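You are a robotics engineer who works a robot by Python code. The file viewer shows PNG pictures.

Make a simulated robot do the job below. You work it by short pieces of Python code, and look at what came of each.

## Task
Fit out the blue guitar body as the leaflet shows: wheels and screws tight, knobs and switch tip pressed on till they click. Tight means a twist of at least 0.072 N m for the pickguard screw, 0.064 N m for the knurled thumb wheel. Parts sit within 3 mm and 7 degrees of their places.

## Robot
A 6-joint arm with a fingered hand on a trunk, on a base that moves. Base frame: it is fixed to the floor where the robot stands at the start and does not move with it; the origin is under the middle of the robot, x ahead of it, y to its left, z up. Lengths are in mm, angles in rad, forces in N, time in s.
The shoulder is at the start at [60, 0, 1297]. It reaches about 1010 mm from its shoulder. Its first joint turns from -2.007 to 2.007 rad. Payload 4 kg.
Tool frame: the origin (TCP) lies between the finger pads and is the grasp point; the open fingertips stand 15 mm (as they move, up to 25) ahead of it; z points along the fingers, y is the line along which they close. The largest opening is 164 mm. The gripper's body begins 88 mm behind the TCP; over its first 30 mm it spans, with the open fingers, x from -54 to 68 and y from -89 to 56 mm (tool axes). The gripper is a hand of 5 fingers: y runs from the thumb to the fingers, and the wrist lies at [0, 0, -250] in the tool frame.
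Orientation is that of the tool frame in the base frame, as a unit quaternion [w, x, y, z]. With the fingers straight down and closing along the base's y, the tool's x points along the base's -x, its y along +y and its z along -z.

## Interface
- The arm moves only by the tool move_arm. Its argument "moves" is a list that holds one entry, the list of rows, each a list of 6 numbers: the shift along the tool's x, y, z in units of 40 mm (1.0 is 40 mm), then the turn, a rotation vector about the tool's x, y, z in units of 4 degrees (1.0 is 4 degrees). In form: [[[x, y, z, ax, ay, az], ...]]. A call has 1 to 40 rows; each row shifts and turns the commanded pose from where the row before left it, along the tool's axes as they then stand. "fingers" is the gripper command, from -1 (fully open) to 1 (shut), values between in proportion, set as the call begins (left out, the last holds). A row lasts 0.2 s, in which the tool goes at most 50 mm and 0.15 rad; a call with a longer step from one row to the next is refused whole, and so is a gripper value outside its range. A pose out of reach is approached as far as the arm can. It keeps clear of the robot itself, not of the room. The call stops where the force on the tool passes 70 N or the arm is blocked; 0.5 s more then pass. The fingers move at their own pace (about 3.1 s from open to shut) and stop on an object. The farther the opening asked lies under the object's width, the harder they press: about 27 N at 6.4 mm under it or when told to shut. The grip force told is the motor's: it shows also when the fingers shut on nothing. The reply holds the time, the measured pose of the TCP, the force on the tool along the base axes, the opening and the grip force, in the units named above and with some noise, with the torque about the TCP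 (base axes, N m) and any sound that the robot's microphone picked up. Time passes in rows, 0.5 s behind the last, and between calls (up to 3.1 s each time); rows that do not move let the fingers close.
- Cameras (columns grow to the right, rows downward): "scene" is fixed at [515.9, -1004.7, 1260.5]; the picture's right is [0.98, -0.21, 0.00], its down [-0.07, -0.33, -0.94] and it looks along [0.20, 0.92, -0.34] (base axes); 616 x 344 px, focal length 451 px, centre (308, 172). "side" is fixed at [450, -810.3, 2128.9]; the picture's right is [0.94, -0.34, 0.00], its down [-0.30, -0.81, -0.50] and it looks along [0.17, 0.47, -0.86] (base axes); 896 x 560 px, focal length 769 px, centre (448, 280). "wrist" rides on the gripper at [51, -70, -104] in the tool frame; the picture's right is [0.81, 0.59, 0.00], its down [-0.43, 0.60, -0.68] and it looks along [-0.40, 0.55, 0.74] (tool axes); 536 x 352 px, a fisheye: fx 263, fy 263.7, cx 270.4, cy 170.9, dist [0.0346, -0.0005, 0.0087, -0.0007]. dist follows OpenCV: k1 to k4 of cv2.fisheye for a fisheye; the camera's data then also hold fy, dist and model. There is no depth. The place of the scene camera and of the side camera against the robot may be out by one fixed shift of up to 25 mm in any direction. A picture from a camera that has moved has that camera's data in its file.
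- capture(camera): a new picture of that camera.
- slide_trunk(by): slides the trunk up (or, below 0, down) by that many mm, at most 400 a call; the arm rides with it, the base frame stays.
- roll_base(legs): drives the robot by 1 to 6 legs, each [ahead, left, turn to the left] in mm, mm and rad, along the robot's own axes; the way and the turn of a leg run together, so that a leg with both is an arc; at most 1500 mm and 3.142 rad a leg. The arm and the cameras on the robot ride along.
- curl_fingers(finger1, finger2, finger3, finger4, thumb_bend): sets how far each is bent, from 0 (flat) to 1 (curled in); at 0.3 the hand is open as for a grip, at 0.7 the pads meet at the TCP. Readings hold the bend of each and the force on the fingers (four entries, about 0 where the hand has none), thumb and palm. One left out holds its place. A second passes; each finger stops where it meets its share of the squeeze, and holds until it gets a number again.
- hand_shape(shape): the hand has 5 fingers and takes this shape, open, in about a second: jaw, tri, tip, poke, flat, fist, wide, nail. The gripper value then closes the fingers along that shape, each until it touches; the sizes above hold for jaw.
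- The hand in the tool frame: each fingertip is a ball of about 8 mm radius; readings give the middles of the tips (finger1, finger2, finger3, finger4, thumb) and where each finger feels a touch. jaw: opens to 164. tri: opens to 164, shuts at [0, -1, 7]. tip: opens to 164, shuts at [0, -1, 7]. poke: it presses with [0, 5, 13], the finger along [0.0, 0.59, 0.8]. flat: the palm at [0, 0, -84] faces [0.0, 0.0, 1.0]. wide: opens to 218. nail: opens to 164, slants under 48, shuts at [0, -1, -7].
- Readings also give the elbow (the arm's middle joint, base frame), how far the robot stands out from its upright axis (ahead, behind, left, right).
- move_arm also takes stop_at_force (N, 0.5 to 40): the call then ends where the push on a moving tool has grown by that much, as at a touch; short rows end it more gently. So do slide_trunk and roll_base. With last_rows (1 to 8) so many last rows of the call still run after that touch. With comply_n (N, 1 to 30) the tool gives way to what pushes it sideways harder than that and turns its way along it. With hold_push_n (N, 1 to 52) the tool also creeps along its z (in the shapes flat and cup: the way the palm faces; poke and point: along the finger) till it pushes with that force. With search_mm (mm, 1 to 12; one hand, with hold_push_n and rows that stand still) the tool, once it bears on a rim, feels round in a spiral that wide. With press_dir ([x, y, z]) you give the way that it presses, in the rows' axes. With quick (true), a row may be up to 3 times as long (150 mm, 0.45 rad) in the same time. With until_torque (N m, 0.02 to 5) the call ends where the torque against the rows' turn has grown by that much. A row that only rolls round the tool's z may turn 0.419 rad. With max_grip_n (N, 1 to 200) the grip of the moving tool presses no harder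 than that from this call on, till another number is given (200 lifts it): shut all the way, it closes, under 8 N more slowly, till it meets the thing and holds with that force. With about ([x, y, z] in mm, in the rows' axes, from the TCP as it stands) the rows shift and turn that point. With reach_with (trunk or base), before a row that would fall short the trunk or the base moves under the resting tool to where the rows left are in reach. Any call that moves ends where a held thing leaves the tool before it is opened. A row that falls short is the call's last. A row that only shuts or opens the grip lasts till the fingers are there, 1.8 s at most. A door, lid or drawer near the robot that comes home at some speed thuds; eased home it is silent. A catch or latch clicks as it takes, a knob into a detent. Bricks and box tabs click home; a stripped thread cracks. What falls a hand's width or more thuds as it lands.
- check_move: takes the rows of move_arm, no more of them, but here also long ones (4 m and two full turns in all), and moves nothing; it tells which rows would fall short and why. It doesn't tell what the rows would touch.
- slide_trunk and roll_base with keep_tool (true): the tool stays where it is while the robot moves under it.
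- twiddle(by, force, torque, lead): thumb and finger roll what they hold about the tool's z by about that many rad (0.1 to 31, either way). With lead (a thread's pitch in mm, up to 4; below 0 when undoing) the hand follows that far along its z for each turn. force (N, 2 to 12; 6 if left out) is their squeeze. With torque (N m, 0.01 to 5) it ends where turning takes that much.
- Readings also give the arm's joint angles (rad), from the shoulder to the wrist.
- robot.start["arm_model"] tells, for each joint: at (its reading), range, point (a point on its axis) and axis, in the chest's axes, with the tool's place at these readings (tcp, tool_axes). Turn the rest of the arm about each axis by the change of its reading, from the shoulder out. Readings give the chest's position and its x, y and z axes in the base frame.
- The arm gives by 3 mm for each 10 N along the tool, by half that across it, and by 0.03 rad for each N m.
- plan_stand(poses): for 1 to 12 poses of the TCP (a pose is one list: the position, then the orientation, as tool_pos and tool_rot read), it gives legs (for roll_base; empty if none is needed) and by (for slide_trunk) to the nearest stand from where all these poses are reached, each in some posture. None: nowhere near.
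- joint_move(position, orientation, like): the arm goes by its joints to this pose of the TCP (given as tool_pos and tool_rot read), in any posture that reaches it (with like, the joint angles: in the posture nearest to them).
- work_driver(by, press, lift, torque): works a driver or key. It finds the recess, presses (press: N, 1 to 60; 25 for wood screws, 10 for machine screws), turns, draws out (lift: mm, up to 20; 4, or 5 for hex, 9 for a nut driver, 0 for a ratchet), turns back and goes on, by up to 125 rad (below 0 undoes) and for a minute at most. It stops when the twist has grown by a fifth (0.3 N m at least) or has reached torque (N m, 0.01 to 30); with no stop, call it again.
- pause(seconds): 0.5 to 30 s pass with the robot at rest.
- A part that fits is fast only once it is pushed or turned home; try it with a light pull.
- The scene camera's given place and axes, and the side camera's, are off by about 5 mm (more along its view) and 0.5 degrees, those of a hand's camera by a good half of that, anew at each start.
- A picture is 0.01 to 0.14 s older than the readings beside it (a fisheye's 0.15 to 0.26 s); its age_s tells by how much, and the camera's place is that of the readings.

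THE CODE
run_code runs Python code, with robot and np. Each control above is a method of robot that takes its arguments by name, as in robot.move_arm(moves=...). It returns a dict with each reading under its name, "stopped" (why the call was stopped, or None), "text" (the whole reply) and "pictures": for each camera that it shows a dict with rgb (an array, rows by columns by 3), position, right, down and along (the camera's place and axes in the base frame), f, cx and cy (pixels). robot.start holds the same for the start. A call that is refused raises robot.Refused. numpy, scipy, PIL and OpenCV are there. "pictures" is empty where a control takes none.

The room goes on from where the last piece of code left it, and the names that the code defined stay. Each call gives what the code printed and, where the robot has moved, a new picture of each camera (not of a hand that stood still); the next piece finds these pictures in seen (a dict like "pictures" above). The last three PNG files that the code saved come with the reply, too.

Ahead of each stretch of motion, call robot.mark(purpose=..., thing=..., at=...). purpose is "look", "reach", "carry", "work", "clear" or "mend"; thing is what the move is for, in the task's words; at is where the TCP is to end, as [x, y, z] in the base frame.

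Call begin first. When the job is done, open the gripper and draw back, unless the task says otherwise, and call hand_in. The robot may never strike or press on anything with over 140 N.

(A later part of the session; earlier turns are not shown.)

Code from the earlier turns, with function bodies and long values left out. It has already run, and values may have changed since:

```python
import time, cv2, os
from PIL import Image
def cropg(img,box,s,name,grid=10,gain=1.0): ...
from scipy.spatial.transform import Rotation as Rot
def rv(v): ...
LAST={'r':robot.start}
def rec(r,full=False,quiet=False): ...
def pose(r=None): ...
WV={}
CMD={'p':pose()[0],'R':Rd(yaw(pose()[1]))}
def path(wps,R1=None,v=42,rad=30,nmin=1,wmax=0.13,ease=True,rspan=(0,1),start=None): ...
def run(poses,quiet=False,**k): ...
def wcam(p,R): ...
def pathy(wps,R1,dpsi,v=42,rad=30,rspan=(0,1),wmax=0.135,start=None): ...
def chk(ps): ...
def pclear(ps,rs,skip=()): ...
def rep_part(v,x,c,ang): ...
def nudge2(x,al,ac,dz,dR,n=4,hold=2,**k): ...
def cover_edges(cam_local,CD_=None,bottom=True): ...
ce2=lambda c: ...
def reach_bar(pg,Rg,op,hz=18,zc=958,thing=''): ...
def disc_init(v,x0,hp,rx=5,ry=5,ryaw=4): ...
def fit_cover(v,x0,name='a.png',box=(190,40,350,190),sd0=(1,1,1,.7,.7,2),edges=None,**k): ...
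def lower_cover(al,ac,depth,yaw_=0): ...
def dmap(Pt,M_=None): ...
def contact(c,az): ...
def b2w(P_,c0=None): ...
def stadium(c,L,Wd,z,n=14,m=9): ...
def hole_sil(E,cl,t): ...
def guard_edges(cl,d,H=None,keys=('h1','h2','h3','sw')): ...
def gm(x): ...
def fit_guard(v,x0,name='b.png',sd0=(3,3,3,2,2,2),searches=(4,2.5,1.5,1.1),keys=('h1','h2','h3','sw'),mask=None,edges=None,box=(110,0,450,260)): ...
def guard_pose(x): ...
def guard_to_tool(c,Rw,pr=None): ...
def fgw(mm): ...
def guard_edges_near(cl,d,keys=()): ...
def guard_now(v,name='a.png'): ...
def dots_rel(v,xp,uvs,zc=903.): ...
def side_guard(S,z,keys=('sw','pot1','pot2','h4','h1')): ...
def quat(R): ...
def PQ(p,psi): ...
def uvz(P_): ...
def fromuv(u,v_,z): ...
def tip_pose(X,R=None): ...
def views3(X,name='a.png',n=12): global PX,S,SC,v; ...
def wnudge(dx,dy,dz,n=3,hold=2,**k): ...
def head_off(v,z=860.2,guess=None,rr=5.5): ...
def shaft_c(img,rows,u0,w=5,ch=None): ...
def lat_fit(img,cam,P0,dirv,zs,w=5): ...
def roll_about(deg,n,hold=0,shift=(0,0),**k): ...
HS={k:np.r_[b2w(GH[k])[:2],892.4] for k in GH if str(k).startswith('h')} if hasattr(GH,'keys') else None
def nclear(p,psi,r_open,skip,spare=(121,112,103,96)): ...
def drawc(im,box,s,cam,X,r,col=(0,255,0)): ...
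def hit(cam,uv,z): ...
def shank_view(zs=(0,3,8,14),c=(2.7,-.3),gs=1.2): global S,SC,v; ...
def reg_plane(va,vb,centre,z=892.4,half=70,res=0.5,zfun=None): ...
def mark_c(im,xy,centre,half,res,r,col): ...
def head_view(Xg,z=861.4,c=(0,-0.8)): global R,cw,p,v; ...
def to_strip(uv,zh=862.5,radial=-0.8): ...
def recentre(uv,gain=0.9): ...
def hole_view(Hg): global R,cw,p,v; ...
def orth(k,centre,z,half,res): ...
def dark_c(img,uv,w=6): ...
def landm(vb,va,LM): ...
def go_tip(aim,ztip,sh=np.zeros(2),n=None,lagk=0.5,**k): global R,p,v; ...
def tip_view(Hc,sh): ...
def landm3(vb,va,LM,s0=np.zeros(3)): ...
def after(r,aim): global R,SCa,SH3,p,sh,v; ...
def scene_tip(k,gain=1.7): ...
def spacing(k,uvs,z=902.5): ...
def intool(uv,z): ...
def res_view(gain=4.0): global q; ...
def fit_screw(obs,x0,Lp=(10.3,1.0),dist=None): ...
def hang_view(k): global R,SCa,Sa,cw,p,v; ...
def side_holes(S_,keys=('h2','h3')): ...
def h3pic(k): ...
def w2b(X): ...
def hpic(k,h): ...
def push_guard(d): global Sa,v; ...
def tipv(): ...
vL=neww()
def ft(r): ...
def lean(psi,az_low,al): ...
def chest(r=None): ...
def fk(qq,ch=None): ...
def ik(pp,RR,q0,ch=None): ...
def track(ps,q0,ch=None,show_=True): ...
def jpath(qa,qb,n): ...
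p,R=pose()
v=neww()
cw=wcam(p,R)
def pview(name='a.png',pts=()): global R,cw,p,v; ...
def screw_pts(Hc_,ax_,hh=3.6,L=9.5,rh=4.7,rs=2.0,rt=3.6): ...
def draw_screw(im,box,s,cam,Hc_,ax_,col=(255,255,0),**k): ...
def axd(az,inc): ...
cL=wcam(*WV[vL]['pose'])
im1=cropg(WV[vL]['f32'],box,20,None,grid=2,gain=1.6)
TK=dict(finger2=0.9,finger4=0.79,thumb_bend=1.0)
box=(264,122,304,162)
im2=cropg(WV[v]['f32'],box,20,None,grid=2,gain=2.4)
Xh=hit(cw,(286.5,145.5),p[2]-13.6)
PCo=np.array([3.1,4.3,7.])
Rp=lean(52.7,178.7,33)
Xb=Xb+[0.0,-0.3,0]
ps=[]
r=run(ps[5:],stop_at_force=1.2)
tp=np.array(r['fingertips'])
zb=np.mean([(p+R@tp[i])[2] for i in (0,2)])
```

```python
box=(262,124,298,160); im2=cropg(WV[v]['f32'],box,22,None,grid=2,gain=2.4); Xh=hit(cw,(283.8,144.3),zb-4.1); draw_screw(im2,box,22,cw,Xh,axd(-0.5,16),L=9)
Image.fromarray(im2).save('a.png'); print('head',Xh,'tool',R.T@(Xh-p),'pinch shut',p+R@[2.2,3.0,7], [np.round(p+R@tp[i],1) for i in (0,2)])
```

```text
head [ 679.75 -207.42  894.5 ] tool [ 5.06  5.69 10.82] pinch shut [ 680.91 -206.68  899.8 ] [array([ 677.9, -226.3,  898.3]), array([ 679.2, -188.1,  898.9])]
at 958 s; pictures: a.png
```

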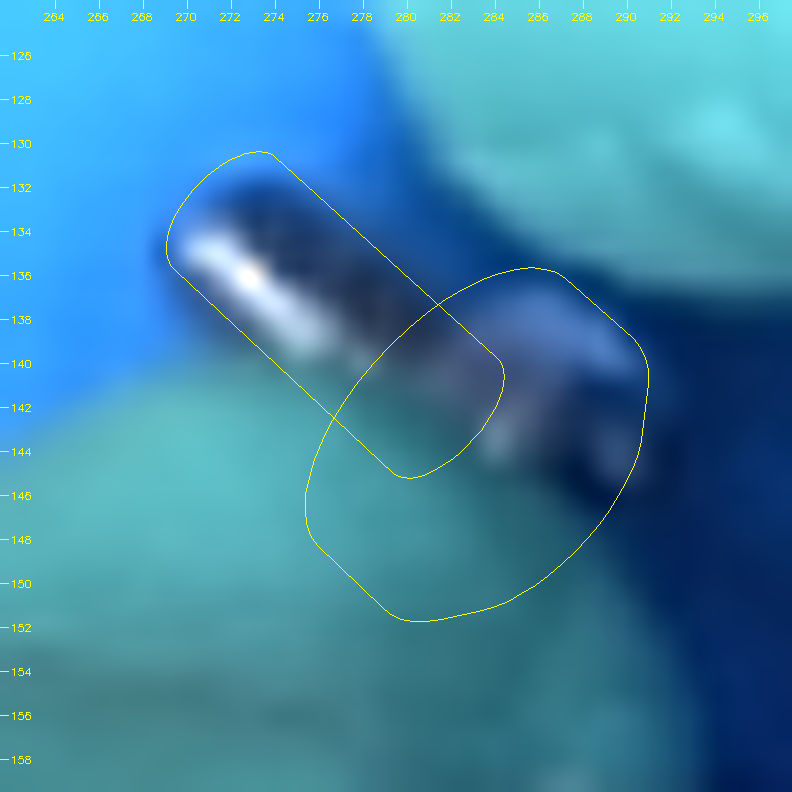

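```python
r=rec(robot.curl_fingers(finger1=0.662,finger3=0.662,**TK),quiet=True); ft(r)
c0=CMD['p'].copy()
r=run([(c0+[-0.2,-0.2,-z],Rp) for z in (0.7,1.4,2.1,2.8,3.4)],stop_at_force=2.0,max_grip_n=8); CMD['R']=Rp; print(r.get('touch'))
pview(pts=())
```

```text
958.7 [0.66, 0.87, 0.66, 0.77, 1.0] [(16.3, 7.1), (14.0, -21.5), (16.6, 6.9), (4.4, -4.7), (28.3, -42.9)] [[15.6, -4.6, 7.1], [-7.5, -11.8, -21.5], [-10.1, 13.2, 6.9], [3.9, 2.1, -4.7], [-0.9, 28.3, -42.9]] [0.0, 0.1, 0.0, 0.1, 0.1, 0.1]
{'t': 960.4, 'tool_pos': [680.3, -207.0, 907.2], 'tool_rot': [0.252, -0.426, 0.858, -0.135], 'wrist_force': [0.8, 0.9, 2.8], 'wrist_torque': [0.06, 0.02, 0.01], 'finger_gap': 45.8, 'finger_force': 1.3, 'stopped': "stopped in row 5: the force on the tool changed by as much as was asked; the commanded pose now lies on the row's line, as far along as the tool got"}
   >> ['touch: [[14.9, 2.3, 14.0], -, [-4.0, 15.2, 15.4], -, -]', "joints allow a turn about the tool's z of: [5.411, -0.524]", "stopped in row 5: the force on the tool changed by as much as was asked; the commanded pose now lies on the row's line, as far along as the tool got"]
   err [0. 0. 0.] [-0.32 -0.23  0.01] tips [[14.1, -2.9, 6.5], [-6.8, -13.3, -22.2], [-8.9, 13.4, 6.3], [3.9, 2.1, -4.7], [-0.3, 28.2, -44.0]] ff [1.2, 0.0, 1.7, 0.1, 0.0, 0.0]
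[[14.9, 2.3, 14.0], None, [-4.0, 15.2, 15.4], None, None]
at 960 s; pictures: scene, wrist, side, a.png
```

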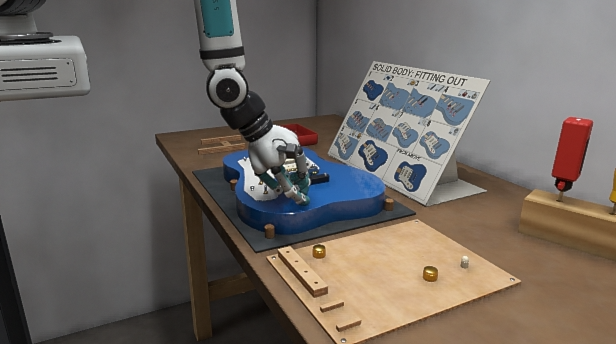

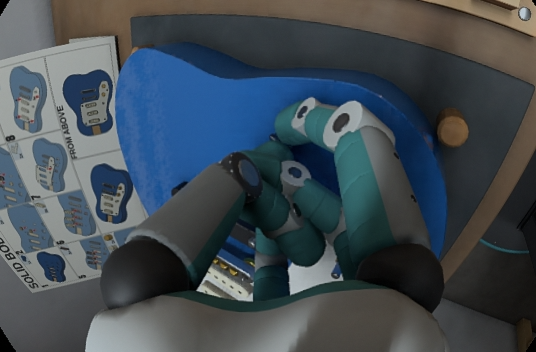

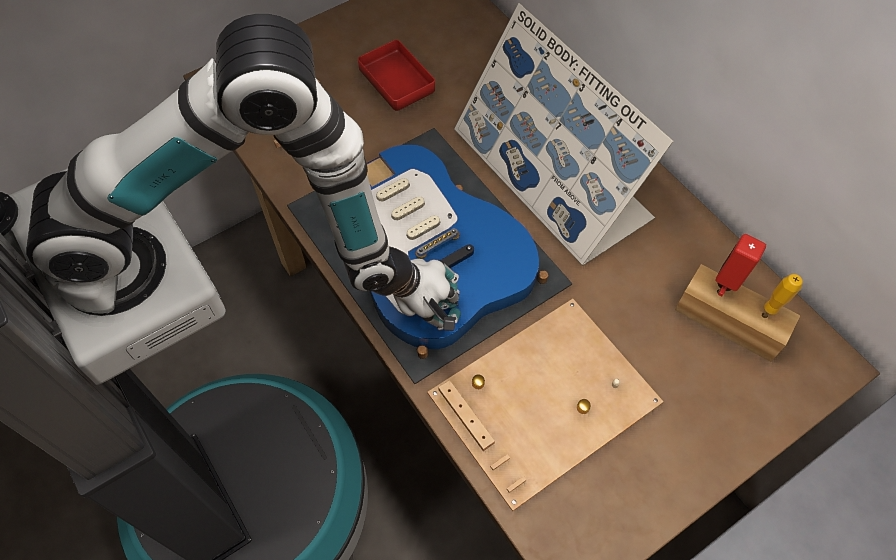

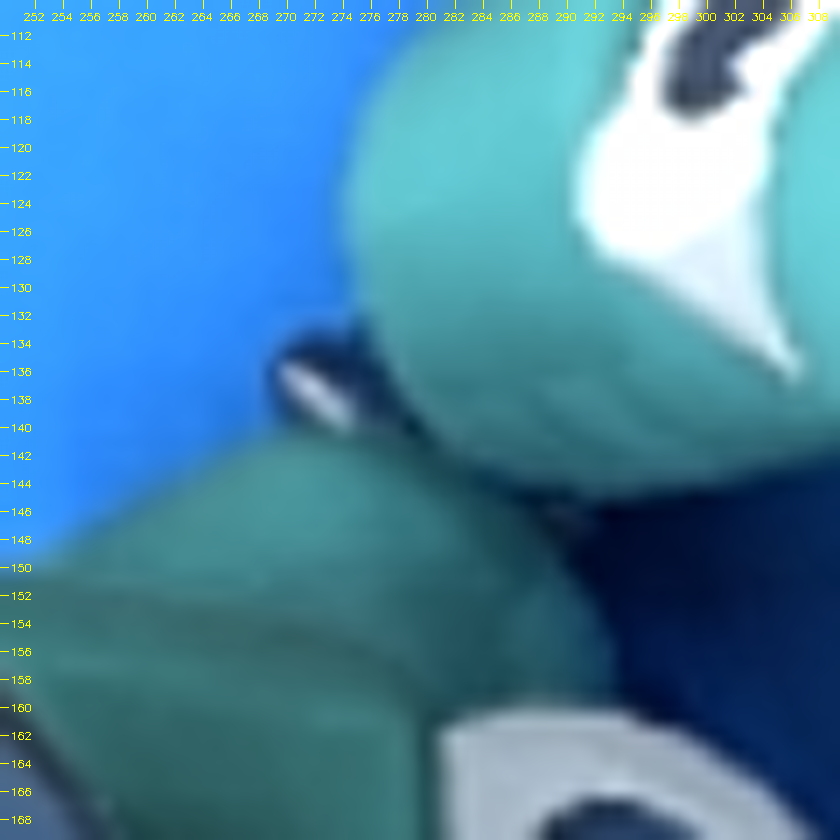

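```python
r=rec(robot.curl_fingers(finger1=0.73,finger3=0.73,**TK),quiet=True); ft(r); print(r.get('touch'),r['mean force'])
pview(pts=())
```

```text
961.7 [0.68, 0.87, 0.67, 0.77, 1.0] [(12.5, 7.3), (13.9, -22.4), (13.9, 6.3), (4.3, -5.5), (28.9, -42.8)] [[11.5, -5.0, 7.3], [-7.2, -11.9, -22.4], [-9.4, 10.2, 6.3], [3.0, 3.1, -5.5], [0.2, 28.9, -42.8]] [0.0, 0.0, 2.6, 0.0, 0.0, 0.0]
[None, None, [-4.3, 12.7, 16.9], None, None] [-0.3, 1.12, 2.34]
at 962 s; pictures: scene, wrist, side, a.png
```

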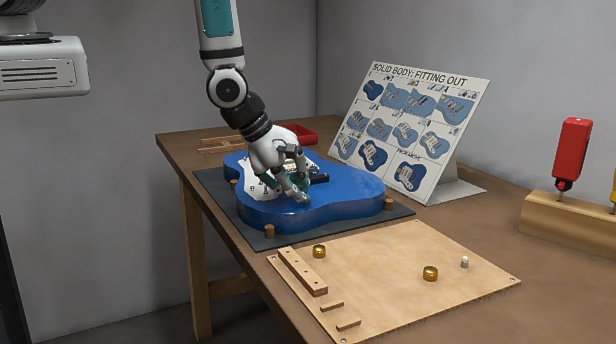

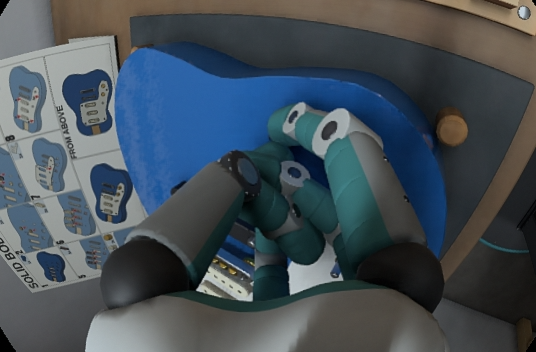

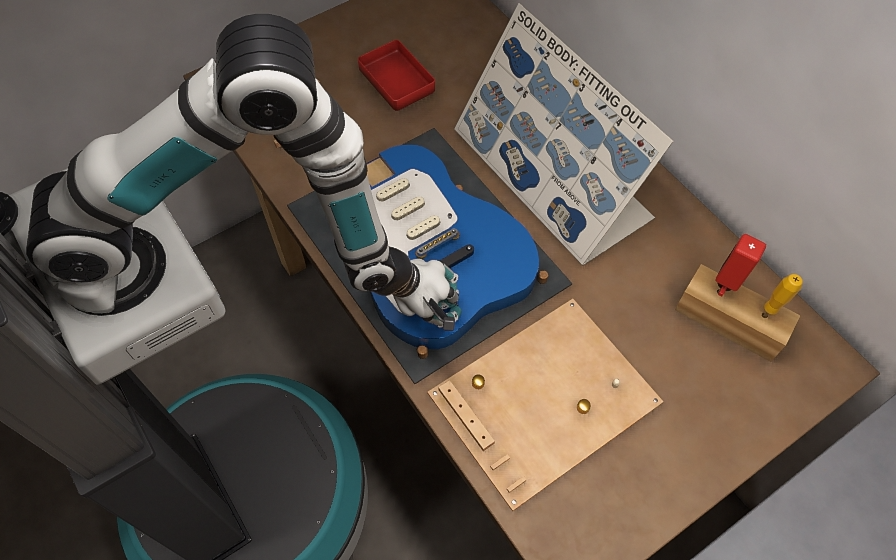

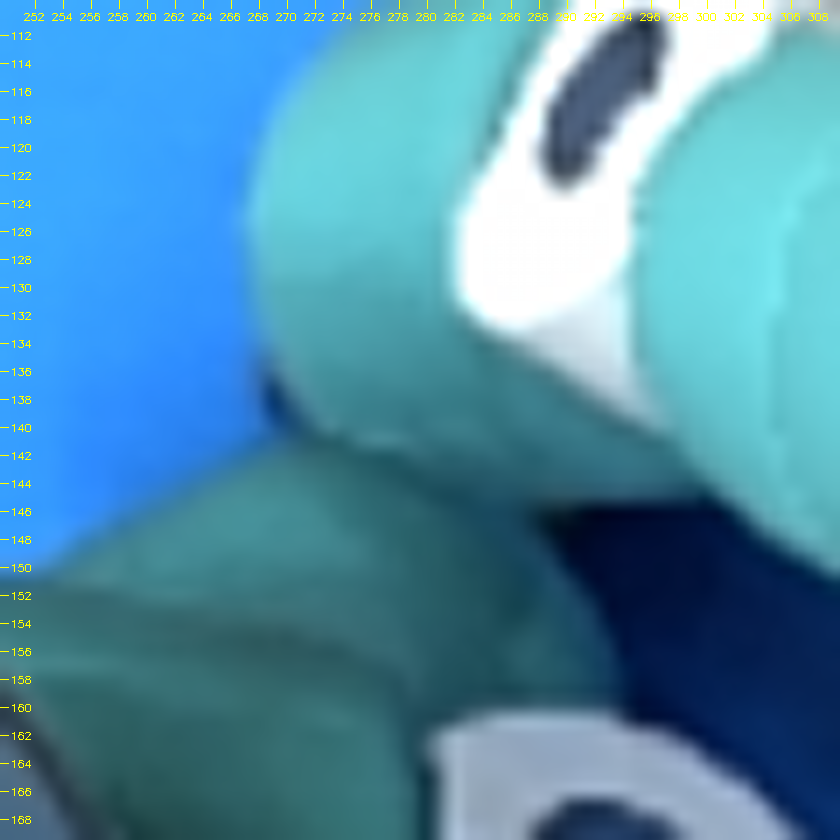

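```python
c0=CMD['p'].copy()
r=run([(c0+[-1.3,0,0.6],Rp)]*3); ft(r); print(r.get('touch'))
pview(pts=())
```

```text
{'t': 962.8, 'tool_pos': [679.3, -207.8, 907.6], 'tool_rot': [0.251, -0.426, 0.859, -0.135], 'wrist_force': [0.4, 0.6, -0.6], 'wrist_torque': [0.01, 0.02, 0.0], 'finger_gap': 45.5, 'finger_force': 0.5, 'stopped': None}
   >> ['mean force: [0.29, 0.28, 0.08]', "joints allow a turn about the tool's z of: [5.411, -0.524]"]
   err [ 0.3 -0.8 -0.2] [-0.36 -0.1  -0.05] tips [[9.1, -5.7, 6.9], [-6.4, -11.4, -22.5], [-6.9, 11.2, 7.1], [3.5, 2.9, -5.2], [0.2, 28.9, -42.8]] ff [0.1, 0.1, 0.1, 0.1, 0.1, 0.1]
962.8 [0.69, 0.87, 0.67, 0.78, 1.0] [(10.7, 6.9), (13.1, -22.5), (13.2, 7.1), (4.5, -5.2), (28.9, -42.8)] [[9.1, -5.7, 6.9], [-6.4, -11.4, -22.5], [-6.9, 11.2, 7.1], [3.5, 2.9, -5.2], [0.2, 28.9, -42.8]] [0.1, 0.1, 0.1, 0.1, 0.1, 0.1]
None
at 963 s; pictures: scene, wrist, side, a.png
```

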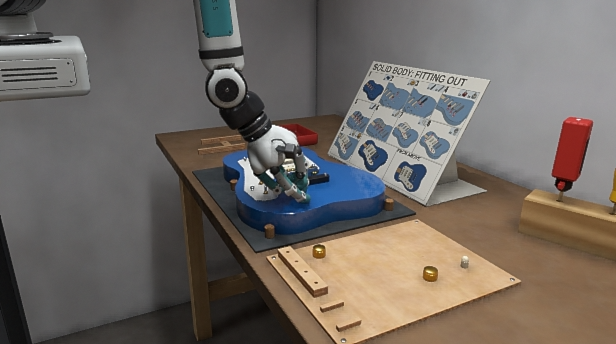

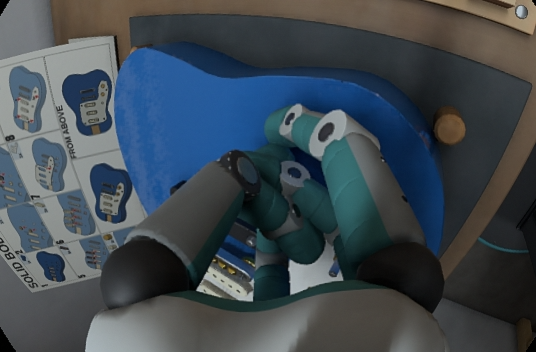

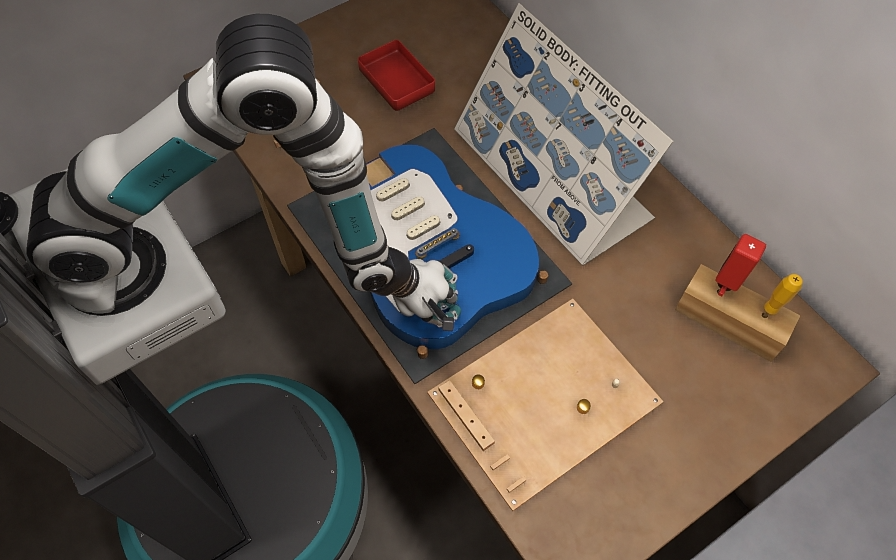

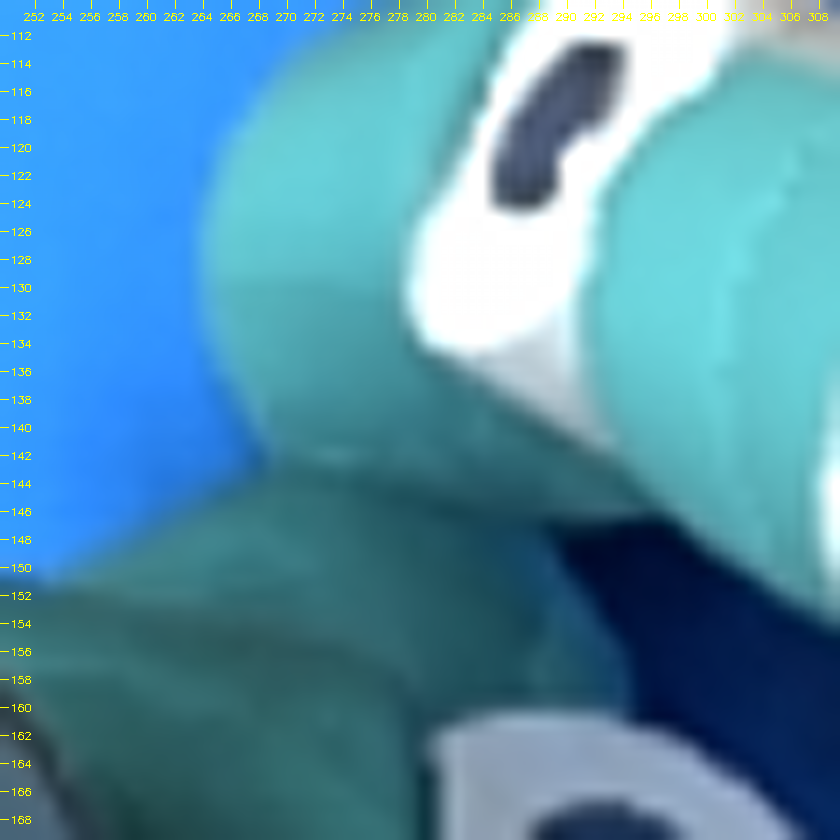

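```python
r=rec(robot.curl_fingers(finger1=0.62,finger3=0.62,**TK),quiet=True); ft(r)
pview(pts=()); vB=v
box=(262,124,298,160); im2=cropg(WV[v]['f32'],box,22,None,grid=2,gain=2.4); Xh=hit(cw,(283.8,145),894.4); draw_screw(im2,box,22,cw,Xh,axd(-0.5,16),L=9); Image.fromarray(im2).save('a.png'); print(Xh)
PQ=np.array([3.7,-1.2,7.])
qn=np.array(r['joint angles'])
Rq=lean(160.7,178.7,48); pq=np.array([680.5,-207,898.6])-Rq@PQ
qq,e=ik(pq,Rq,qn+[0,0,0,0,0,0,4.4]); print(qq,e)
for az in (-40,-20,0,20,40,60):
    Rz_=lean(az-198,az,27); qz,e=ik(np.r_[HS['h2'][:2],902]-Rz_@PQ,Rz_,np.array([0,1.2,0,1.2,0,1.1,1.7])); print(az,np.round(qz,2),e)
```

```text
964.1 [0.65, 0.87, 0.64, 0.78, 1.0] [(17.9, 6.5), (13.1, -22.5), (19.8, 5.5), (4.4, -4.7), (28.9, -43.5)] [[16.9, -5.9, 6.5], [-6.4, -11.4, -22.5], [-11.8, 15.9, 5.5], [3.5, 2.6, -4.7], [-0.2, 28.9, -43.5]] [0.0, 0.0, 0.2, 0.1, 0.1, 0.0]
[ 678.72 -208.05  894.4 ]
[ 0.46  0.94  0.    2.33 -0.18 -0.96  1.86] 1.904583915404753e-06
-40 [-0.02  1.12  0.    1.32  0.45  1.03  2.55] 1.9381521694847294e-06
-20 [-0.06  1.19  0.    1.17  0.3   1.18  2.37] 1.5811033720363455e-06
0 [-0.11  1.24  0.    1.06  0.17  1.29  2.16] 1.7330627290529546e-06
20 [-0.17  1.27  0.    1.01  0.03  1.34  1.94] 1.901354073196265e-06
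40 [-0.23  1.26  0.    1.03 -0.1   1.32  1.71] 1.6133817454814146e-06
60 [-0.28  1.21  0.    1.12 -0.24  1.23  1.49] 9.863331679741238e-07
at 964 s; pictures: scene, wrist, side, a.png
```

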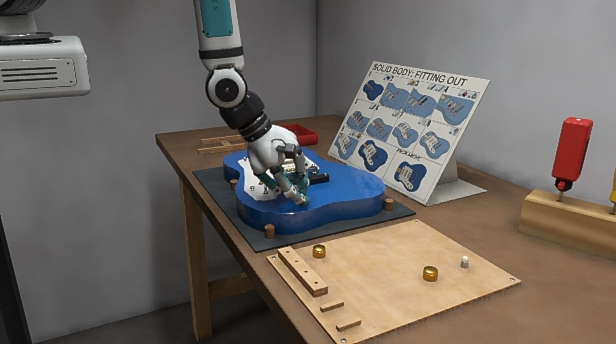

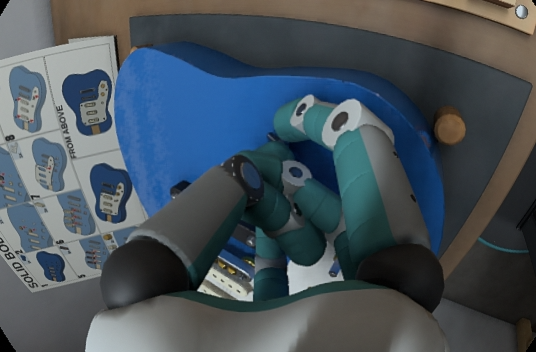

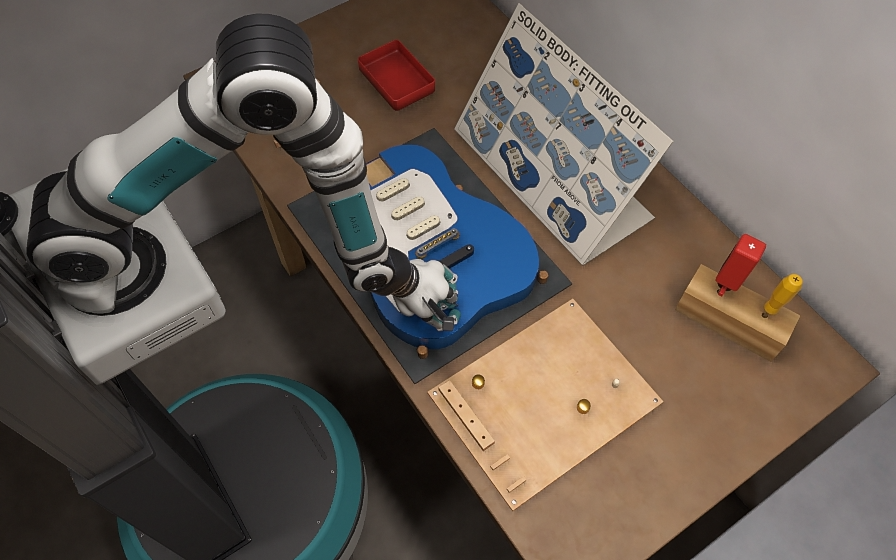

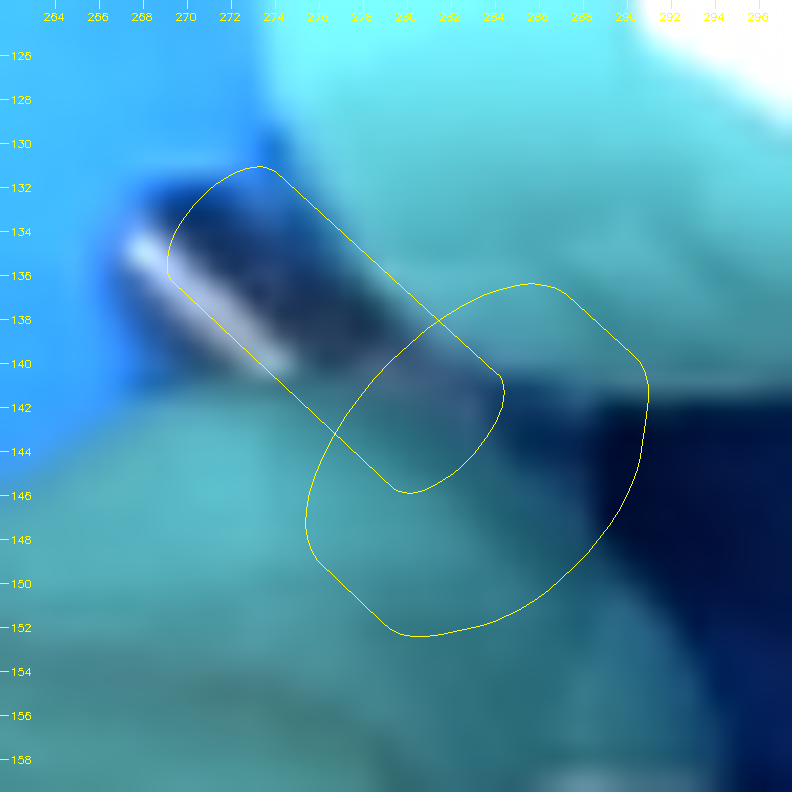

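```python
c0=CMD['p'].copy()
r=run(path([c0+[0,0,38]],Rp,v=14),max_grip_n=9,quiet=True)
r=rec(robot.curl_fingers(finger1=0.62,finger2=0.62,finger3=0.62,finger4=0.62,thumb_bend=0.62),quiet=True); ft(r)
Ra=CMD['R'].copy(); tot=np.radians(360-108); n=12; c0=CMD['p'].copy()
k=np.arange(n)+.5; sp=np.minimum(1,np.minimum(k/1.0,(n-k)/1.2)); f=np.cumsum(sp)/sp.sum(); print(np.diff(np.r_[0,f]).max()*tot)
ps=[(c0,Ra@rv(np.array([0,0,1.])*tot*fi)) for fi in f]
print(np.degrees(Rot.from_matrix(ps[-1][1]@lean(160.7,178.7,33).T).as_rotvec()))
r=run(ps); ft(r); print(r['joint angles'])
```

```text
966.9 [0.62, 0.78, 0.62, 0.7, 0.91] [(24.5, 6.1), (2.5, -7.5), (24.1, 7.3), (12.9, 2.8), (21.4, -24.9)] [[23.0, -8.3, 6.1], [-0.5, -2.4, -7.5], [-14.1, 19.6, 7.3], [-12.6, -2.7, 2.8], [0.2, 21.4, -24.9]] [0.0, 0.1, 0.0, 0.0, 0.1, 0.0]
0.4028912716054088
[-0.  0.  0.]
{'t': 969.9, 'tool_pos': [680.4, -208.3, 943.5], 'tool_rot': [-0.039, 0.946, -0.16, 0.28], 'wrist_force': [-0.1, -0.5, -0.1], 'wrist_torque': [0.01, -0.02, -0.03], 'finger_gap': 12.9, 'finger_force': 0.0, 'stopped': None}
   >> ["joints allow a turn about the tool's z of: [1.047, -4.887]"]
   err [ 1.4 -1.3 -2.3] [-0.25  0.17  0.02] tips [[23.0, -8.3, 6.1], [14.1, 19.7, 7.7], [-14.1, 19.6, 7.3], [-22.8, -7.1, 7.5], [0.1, -23.7, 5.8]] ff [0.1, 0.0, 0.0, 0.1, 0.1, 0.1]
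969.9 [0.62, 0.62, 0.62, 0.62, 0.62] [(24.5, 6.1), (24.2, 7.7), (24.1, 7.3), (23.9, 7.5), (23.7, 5.8)] [[23.0, -8.3, 6.1], [14.1, 19.7, 7.7], [-14.1, 19.6, 7.3], [-22.8, -7.1, 7.5], [0.1, -23.7, 5.8]] [0.1, 0.0, 0.0, 0.1, 0.1, 0.1]
[0.433, 0.672, 0.0, 2.313, -0.216, -0.421, 1.941]
at 970 s; pictures: scene, wrist, side
```

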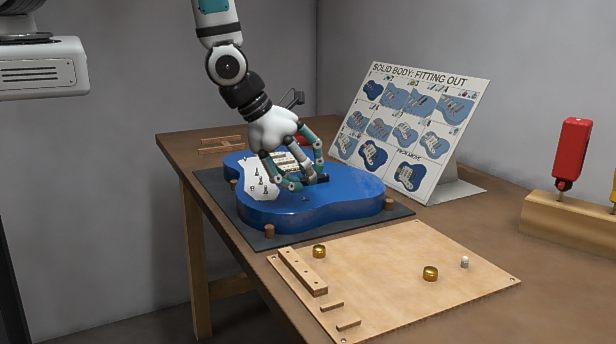

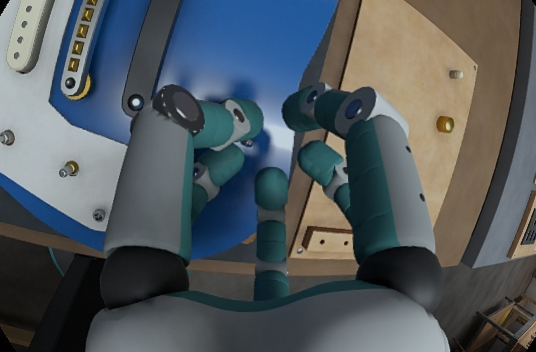

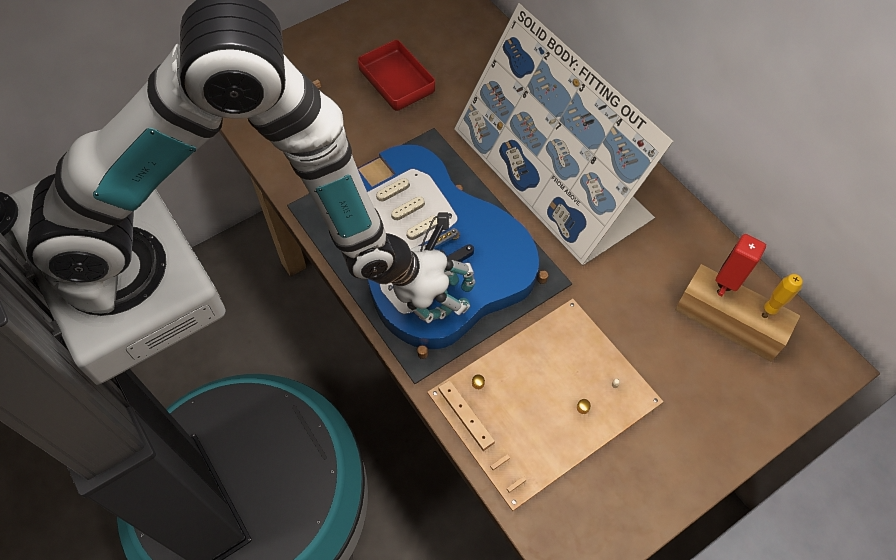

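```python
r=rec(robot.curl_fingers(finger1=0.0,finger2=0.62,finger3=1.0,finger4=0.64,thumb_bend=0.62),quiet=True); ft(r)
r=rec(robot.curl_fingers(finger1=0.0,finger2=0.63,finger3=1.0,finger4=0.86,thumb_bend=0.63),quiet=True); ft(r)
Rq=lean(160.7,178.7,45); HD=np.array([679.8,-207.0,894.85]); pq=HD+[1,0,3.9]-Rq@PQ
ps=path([pq+[0,0,14]],Rq,v=6,wmax=0.05); print(len(ps)); r=run(ps+[ps[-1]]*2); ft(r)
pview(pts=(HD,HD+[10.4,-.1,-3]))
```

```text
971.2 [0.52, 0.62, 0.73, 0.64, 0.62] [(45.0, 11.0), (24.2, 7.7), (7.4, -2.1), (20.9, 7.8), (24.1, 6.6)] [[43.0, -13.2, 11.0], [14.1, 19.7, 7.7], [-4.4, 5.9, -2.1], [-20.0, -6.2, 7.8], [-0.2, -24.1, 6.6]] [0.1, 0.0, 0.0, 0.0, 0.0, 0.0]
972.5 [0.4, 0.63, 0.84, 0.75, 0.63] [(68.3, 11.3), (22.1, 7.1), (10.1, -18.0), (2.8, -2.9), (22.0, 6.3)] [[65.0, -20.9, 11.3], [13.3, 17.7, 7.1], [5.9, -8.2, -18.0], [-2.5, -1.3, -2.9], [0.7, -22.0, 6.3]] [0.1, 0.0, 0.1, 0.1, 0.0, 0.1]
8
{'t': 975.0, 'tool_pos': [673.6, -207.5, 913.6], 'tool_rot': [-0.056, 0.912, -0.154, 0.376], 'wrist_force': [0.6, 0.0, -0.2], 'wrist_torque': [0.02, 0.02, -0.01], 'finger_gap': 95.0, 'finger_force': 0.0, 'stopped': None}
   >> ['mean force: [-0.22, 0.35, -0.16]', "joints allow a turn about the tool's z of: [1.047, -4.887]"]
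   err [ 0.5  -0.68 -1.35] [0.05 0.31 0.15] tips [[108.0, -36.3, -7.3], [13.3, 17.7, 7.1], [12.7, -17.1, -46.5], [13.2, 4.3, -18.6], [0.7, -22.0, 6.3]] ff [0.0, 0.0, 0.0, 0.0, 0.0, 0.0]
975.0 [0.1, 0.63, 1.0, 0.85, 0.63] [(113.9, -7.3), (22.1, 7.1), (21.3, -46.5), (13.9, -18.6), (22.0, 6.3)] [[108.0, -36.3, -7.3], [13.3, 17.7, 7.1], [12.7, -17.1, -46.5], [13.2, 4.3, -18.6], [0.7, -22.0, 6.3]] [0.0, 0.0, 0.0, 0.0, 0.0, 0.0]
[261.1 144.4] [266.3 129.5]
at 975 s; pictures: scene, wrist, side, a.png
```

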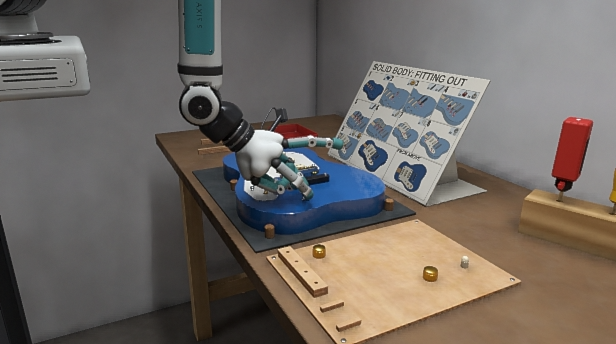

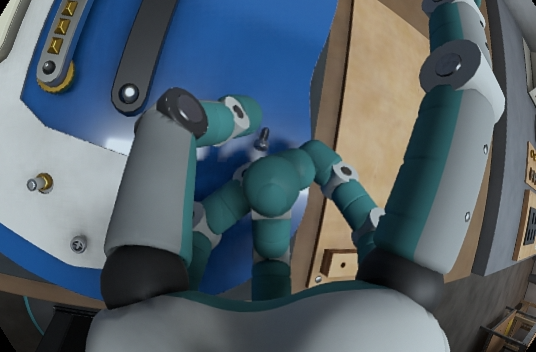

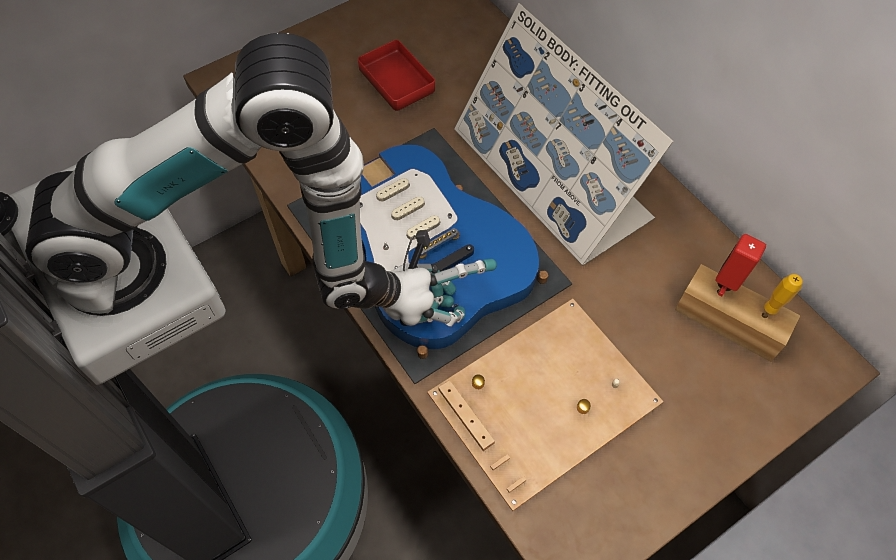

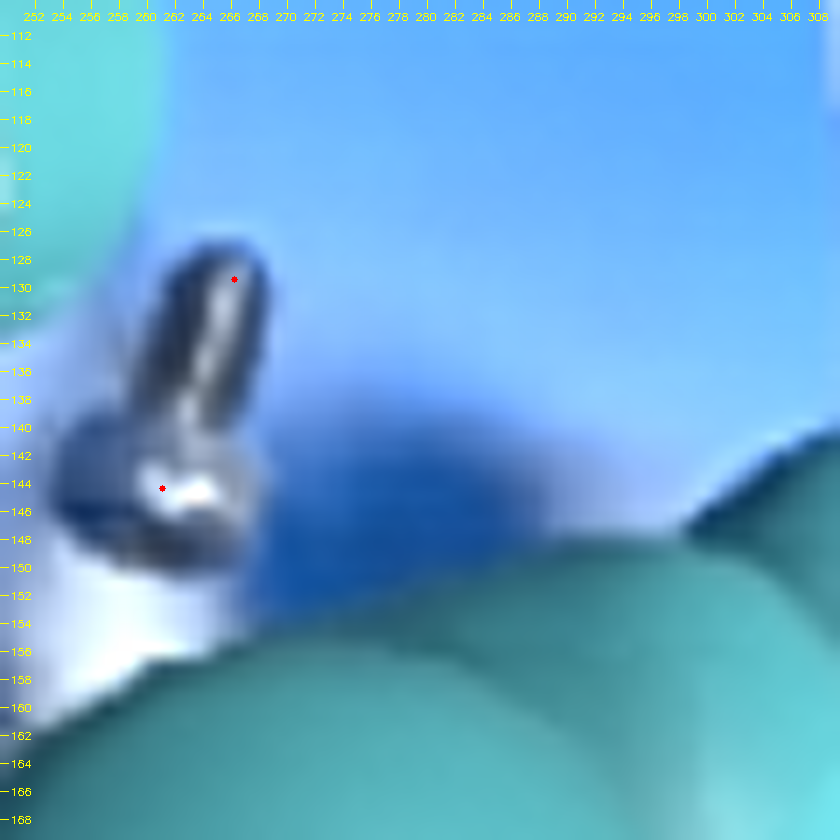

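```python
TK=dict(finger1=0.0,finger3=1.0,finger4=0.86); PQ=np.array([3.5,-1.15,6.8])
Xh=hit(cw,(261.0,144.7),894.85); Xt=hit(cw,(265.6,129.5),892.0); print(Xh,Xt,np.degrees(np.arctan2(*(Xt-Xh)[1::-1])))
dl=(Xh+[0.7,0,0]-(p+R@PQ))[:2]; print(dl,'ball z',[(p+R@np.array(LAST['r']['fingertips'][i]))[2] for i in (1,4)])
r=rec(robot.curl_fingers(finger2=0.655,thumb_bend=0.655,**TK),quiet=True); ft(r)
c0=CMD['p'].copy()
ps=[(c0+np.r_[dl*0.8*min(1,(i+1)/2),-z],Rq) for i,z in enumerate((3,6,8.5,10.2,11.4,12.5,13.5,14.5,15.5))]
r=run(ps,stop_at_force=1.8); CMD['R']=Rq; print(r.get('touch')); pview(pts=(Xh,Xt,pose()[0]+pose()[1]@PQ+[0,0,-3.9]))
```

```text
[ 679.58 -207.01  894.85] [ 689.93 -206.65  892.  ] 1.9562866698087789
[-0.72  0.63] ball z [np.float64(913.5865792242183), np.float64(914.3839967519091)]
975.9 [0.05, 0.65, 1.0, 0.85, 0.66] [(117.0, -9.9), (18.6, 7.3), (21.3, -46.5), (13.5, -19.1), (14.2, 3.5)] [[111.1, -36.7, -9.9], [10.6, 15.3, 7.3], [12.7, -17.1, -46.5], [12.9, 4.1, -19.1], [0.6, -14.2, 3.5]] [0.1, 0.0, 0.1, 0.0, 0.1, 0.1]
{'t': 978.1, 'tool_pos': [673.9, -207.1, 900.4], 'tool_rot': [-0.056, 0.912, -0.154, 0.376], 'wrist_force': [-1.2, -1.5, 1.0], 'wrist_torque': [-0.03, -0.01, -0.05], 'finger_gap': 98.9, 'finger_force': 1.2, 'stopped': None}
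   >> ['touch: [-, [6.5, 16.0, 16.6], -, -, -]', "joints allow a turn about the tool's z of: [1.047, -4.887]"]
   err [ 1.37 -0.78  0.95] [0.05 0.31 0.15] tips [[111.1, -36.7, -9.9], [10.6, 15.3, 7.3], [12.7, -17.1, -46.5], [12.9, 4.1, -19.1], [0.6, -14.2, 3.5]] ff [0.1, 1.2, 0.0, 0.1, 0.0, 0.1]
[None, [6.5, 16.0, 16.6], None, None, None]
[270.5 144.8] [275.1 128.4] [271.6 142.2]
at 978 s; pictures: scene, wrist, side, a.png
```

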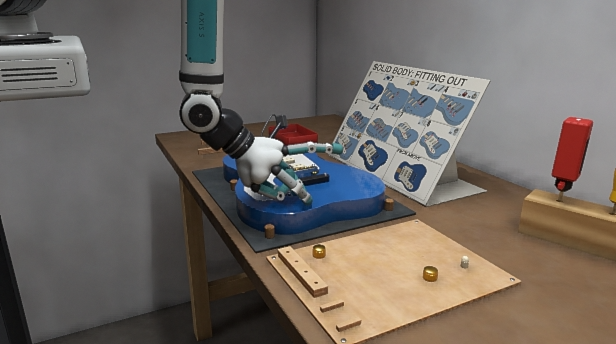

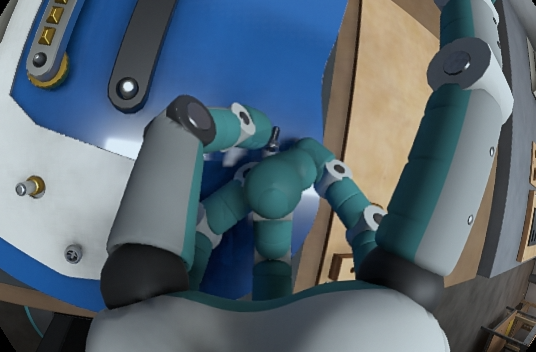

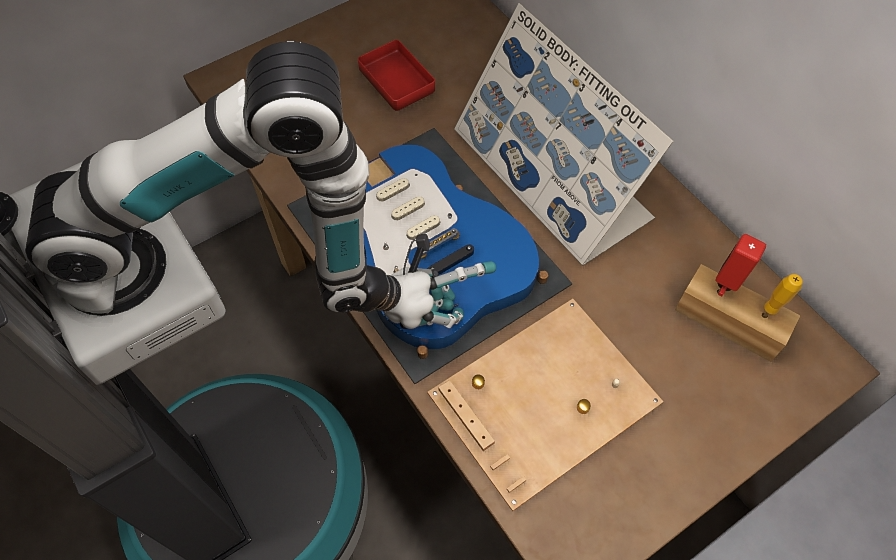

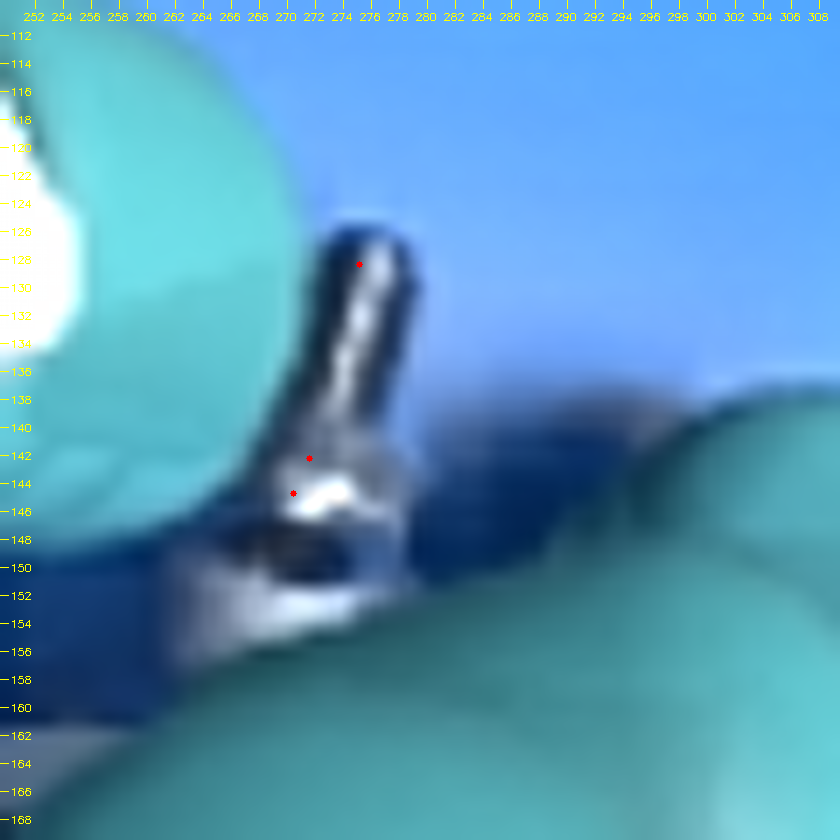

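```python
Tt=np.array([0.5,-11.7,3.3]); Tf=np.array([7.2,9.9,7.0]); PQ=(Tt+Tf)/2
u=Rq@(Tf-Tt); u/=np.linalg.norm(u); des=np.array([np.cos(np.radians(-89)),np.sin(np.radians(-89)),0]); w=np.cross(u,des); w=w/np.linalg.norm(w)*np.arcsin(np.linalg.norm(w)); print(u,np.degrees(w))
Rq2=rv(w)@Rq
tp=np.array(LAST['r']['fingertips']); zs=(p+R@tp[1])[2]-8.7
Xh=hit(cw,(271.0,144.9),zs+4.7); print('surface',zs,'head',Xh,'mid',p+R@PQ,[np.round(p+R@tp[i],1) for i in (1,4)])
M0=CMD['p']+Rq@PQ; dl=(Xh+[0.7,0,0]-(p+R@PQ)); dl[2]=0; print(dl)
zf=(Rq2@(tp[1]-PQ))[2]; zt=(Rq2@(tp[4]-PQ))[2]; dz0=(zs+8.7-min(zf,zt))-(p+R@PQ)[2]; print(zf,zt,dz0)
ps=[]
for f,dz in ((.35,dz0+3),(.75,dz0+3.2),(1,dz0+2.6),(1,dz0+1.8)):
    Ri=rv(w*f)@Rq; ps.append((M0+dl*f*0.9+[0,0,dz]-Ri@PQ,Ri))
run(ps,quiet=True); c0=CMD['p'].copy()
r=run([(c0+[0,0,-z],Rq2) for z in (0.8,1.6,2.3,3.0,3.6)],stop_at_force=1.8); CMD['R']=Rq2; print(r.get('touch')); pview(pts=(Xh,pose()[0]+pose()[1]@PQ+[0,0,-4.5]))
tp=np.array(r['fingertips']); print([np.round(p+R@tp[i],1) for i in (1,4)])
```

```text
[ 0.08 -0.99 -0.12] [-7.1  -0.12 -3.74]
surface 890.2622793438215 head [ 679.64 -207.29  894.96] mid [ 680.31 -207.56  899.51] [array([ 682.5, -225.1,  899. ]), array([ 680.2, -193.9,  901.4])]
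[0.03 0.27 0.  ]
1.6618804709372603 0.18604185049455593 -0.7325297521558696
{'t': 980.6, 'tool_pos': [673.6, -205.4, 899.9], 'tool_rot': [0.012, 0.907, -0.159, 0.39], 'wrist_force': [0.7, -0.1, 0.1], 'wrist_torque': [-0.02, -0.01, 0.01], 'finger_gap': 98.9, 'finger_force': 0.0, 'stopped': "stopped in row 4: the force on the tool changed by as much as was asked; the commanded pose now lies on the row's line, as far along as the tool got"}
   >> ["joints allow a turn about the tool's z of: [1.222, -4.712]", "stopped in row 4: the force on the tool changed by as much as was asked; the commanded pose now lies on the row's line, as far along as the tool got"]
   err [0. 0. 0.] [0.04 0.01 0.24] tips [[111.1, -36.7, -9.9], [10.6, 15.3, 7.3], [12.7, -17.1, -46.5], [12.9, 4.1, -19.1], [-0.2, -13.6, -0.1]] ff [0.0, 0.1, 0.0, 0.1, 0.0, 0.0]
None
[272.5 144.9] [271.1 143.7] [array([ 681. , -223.9,  900.8]), array([ 677.4, -192.4,  901.2])]
at 981 s; pictures: scene, wrist, side, a.png
```

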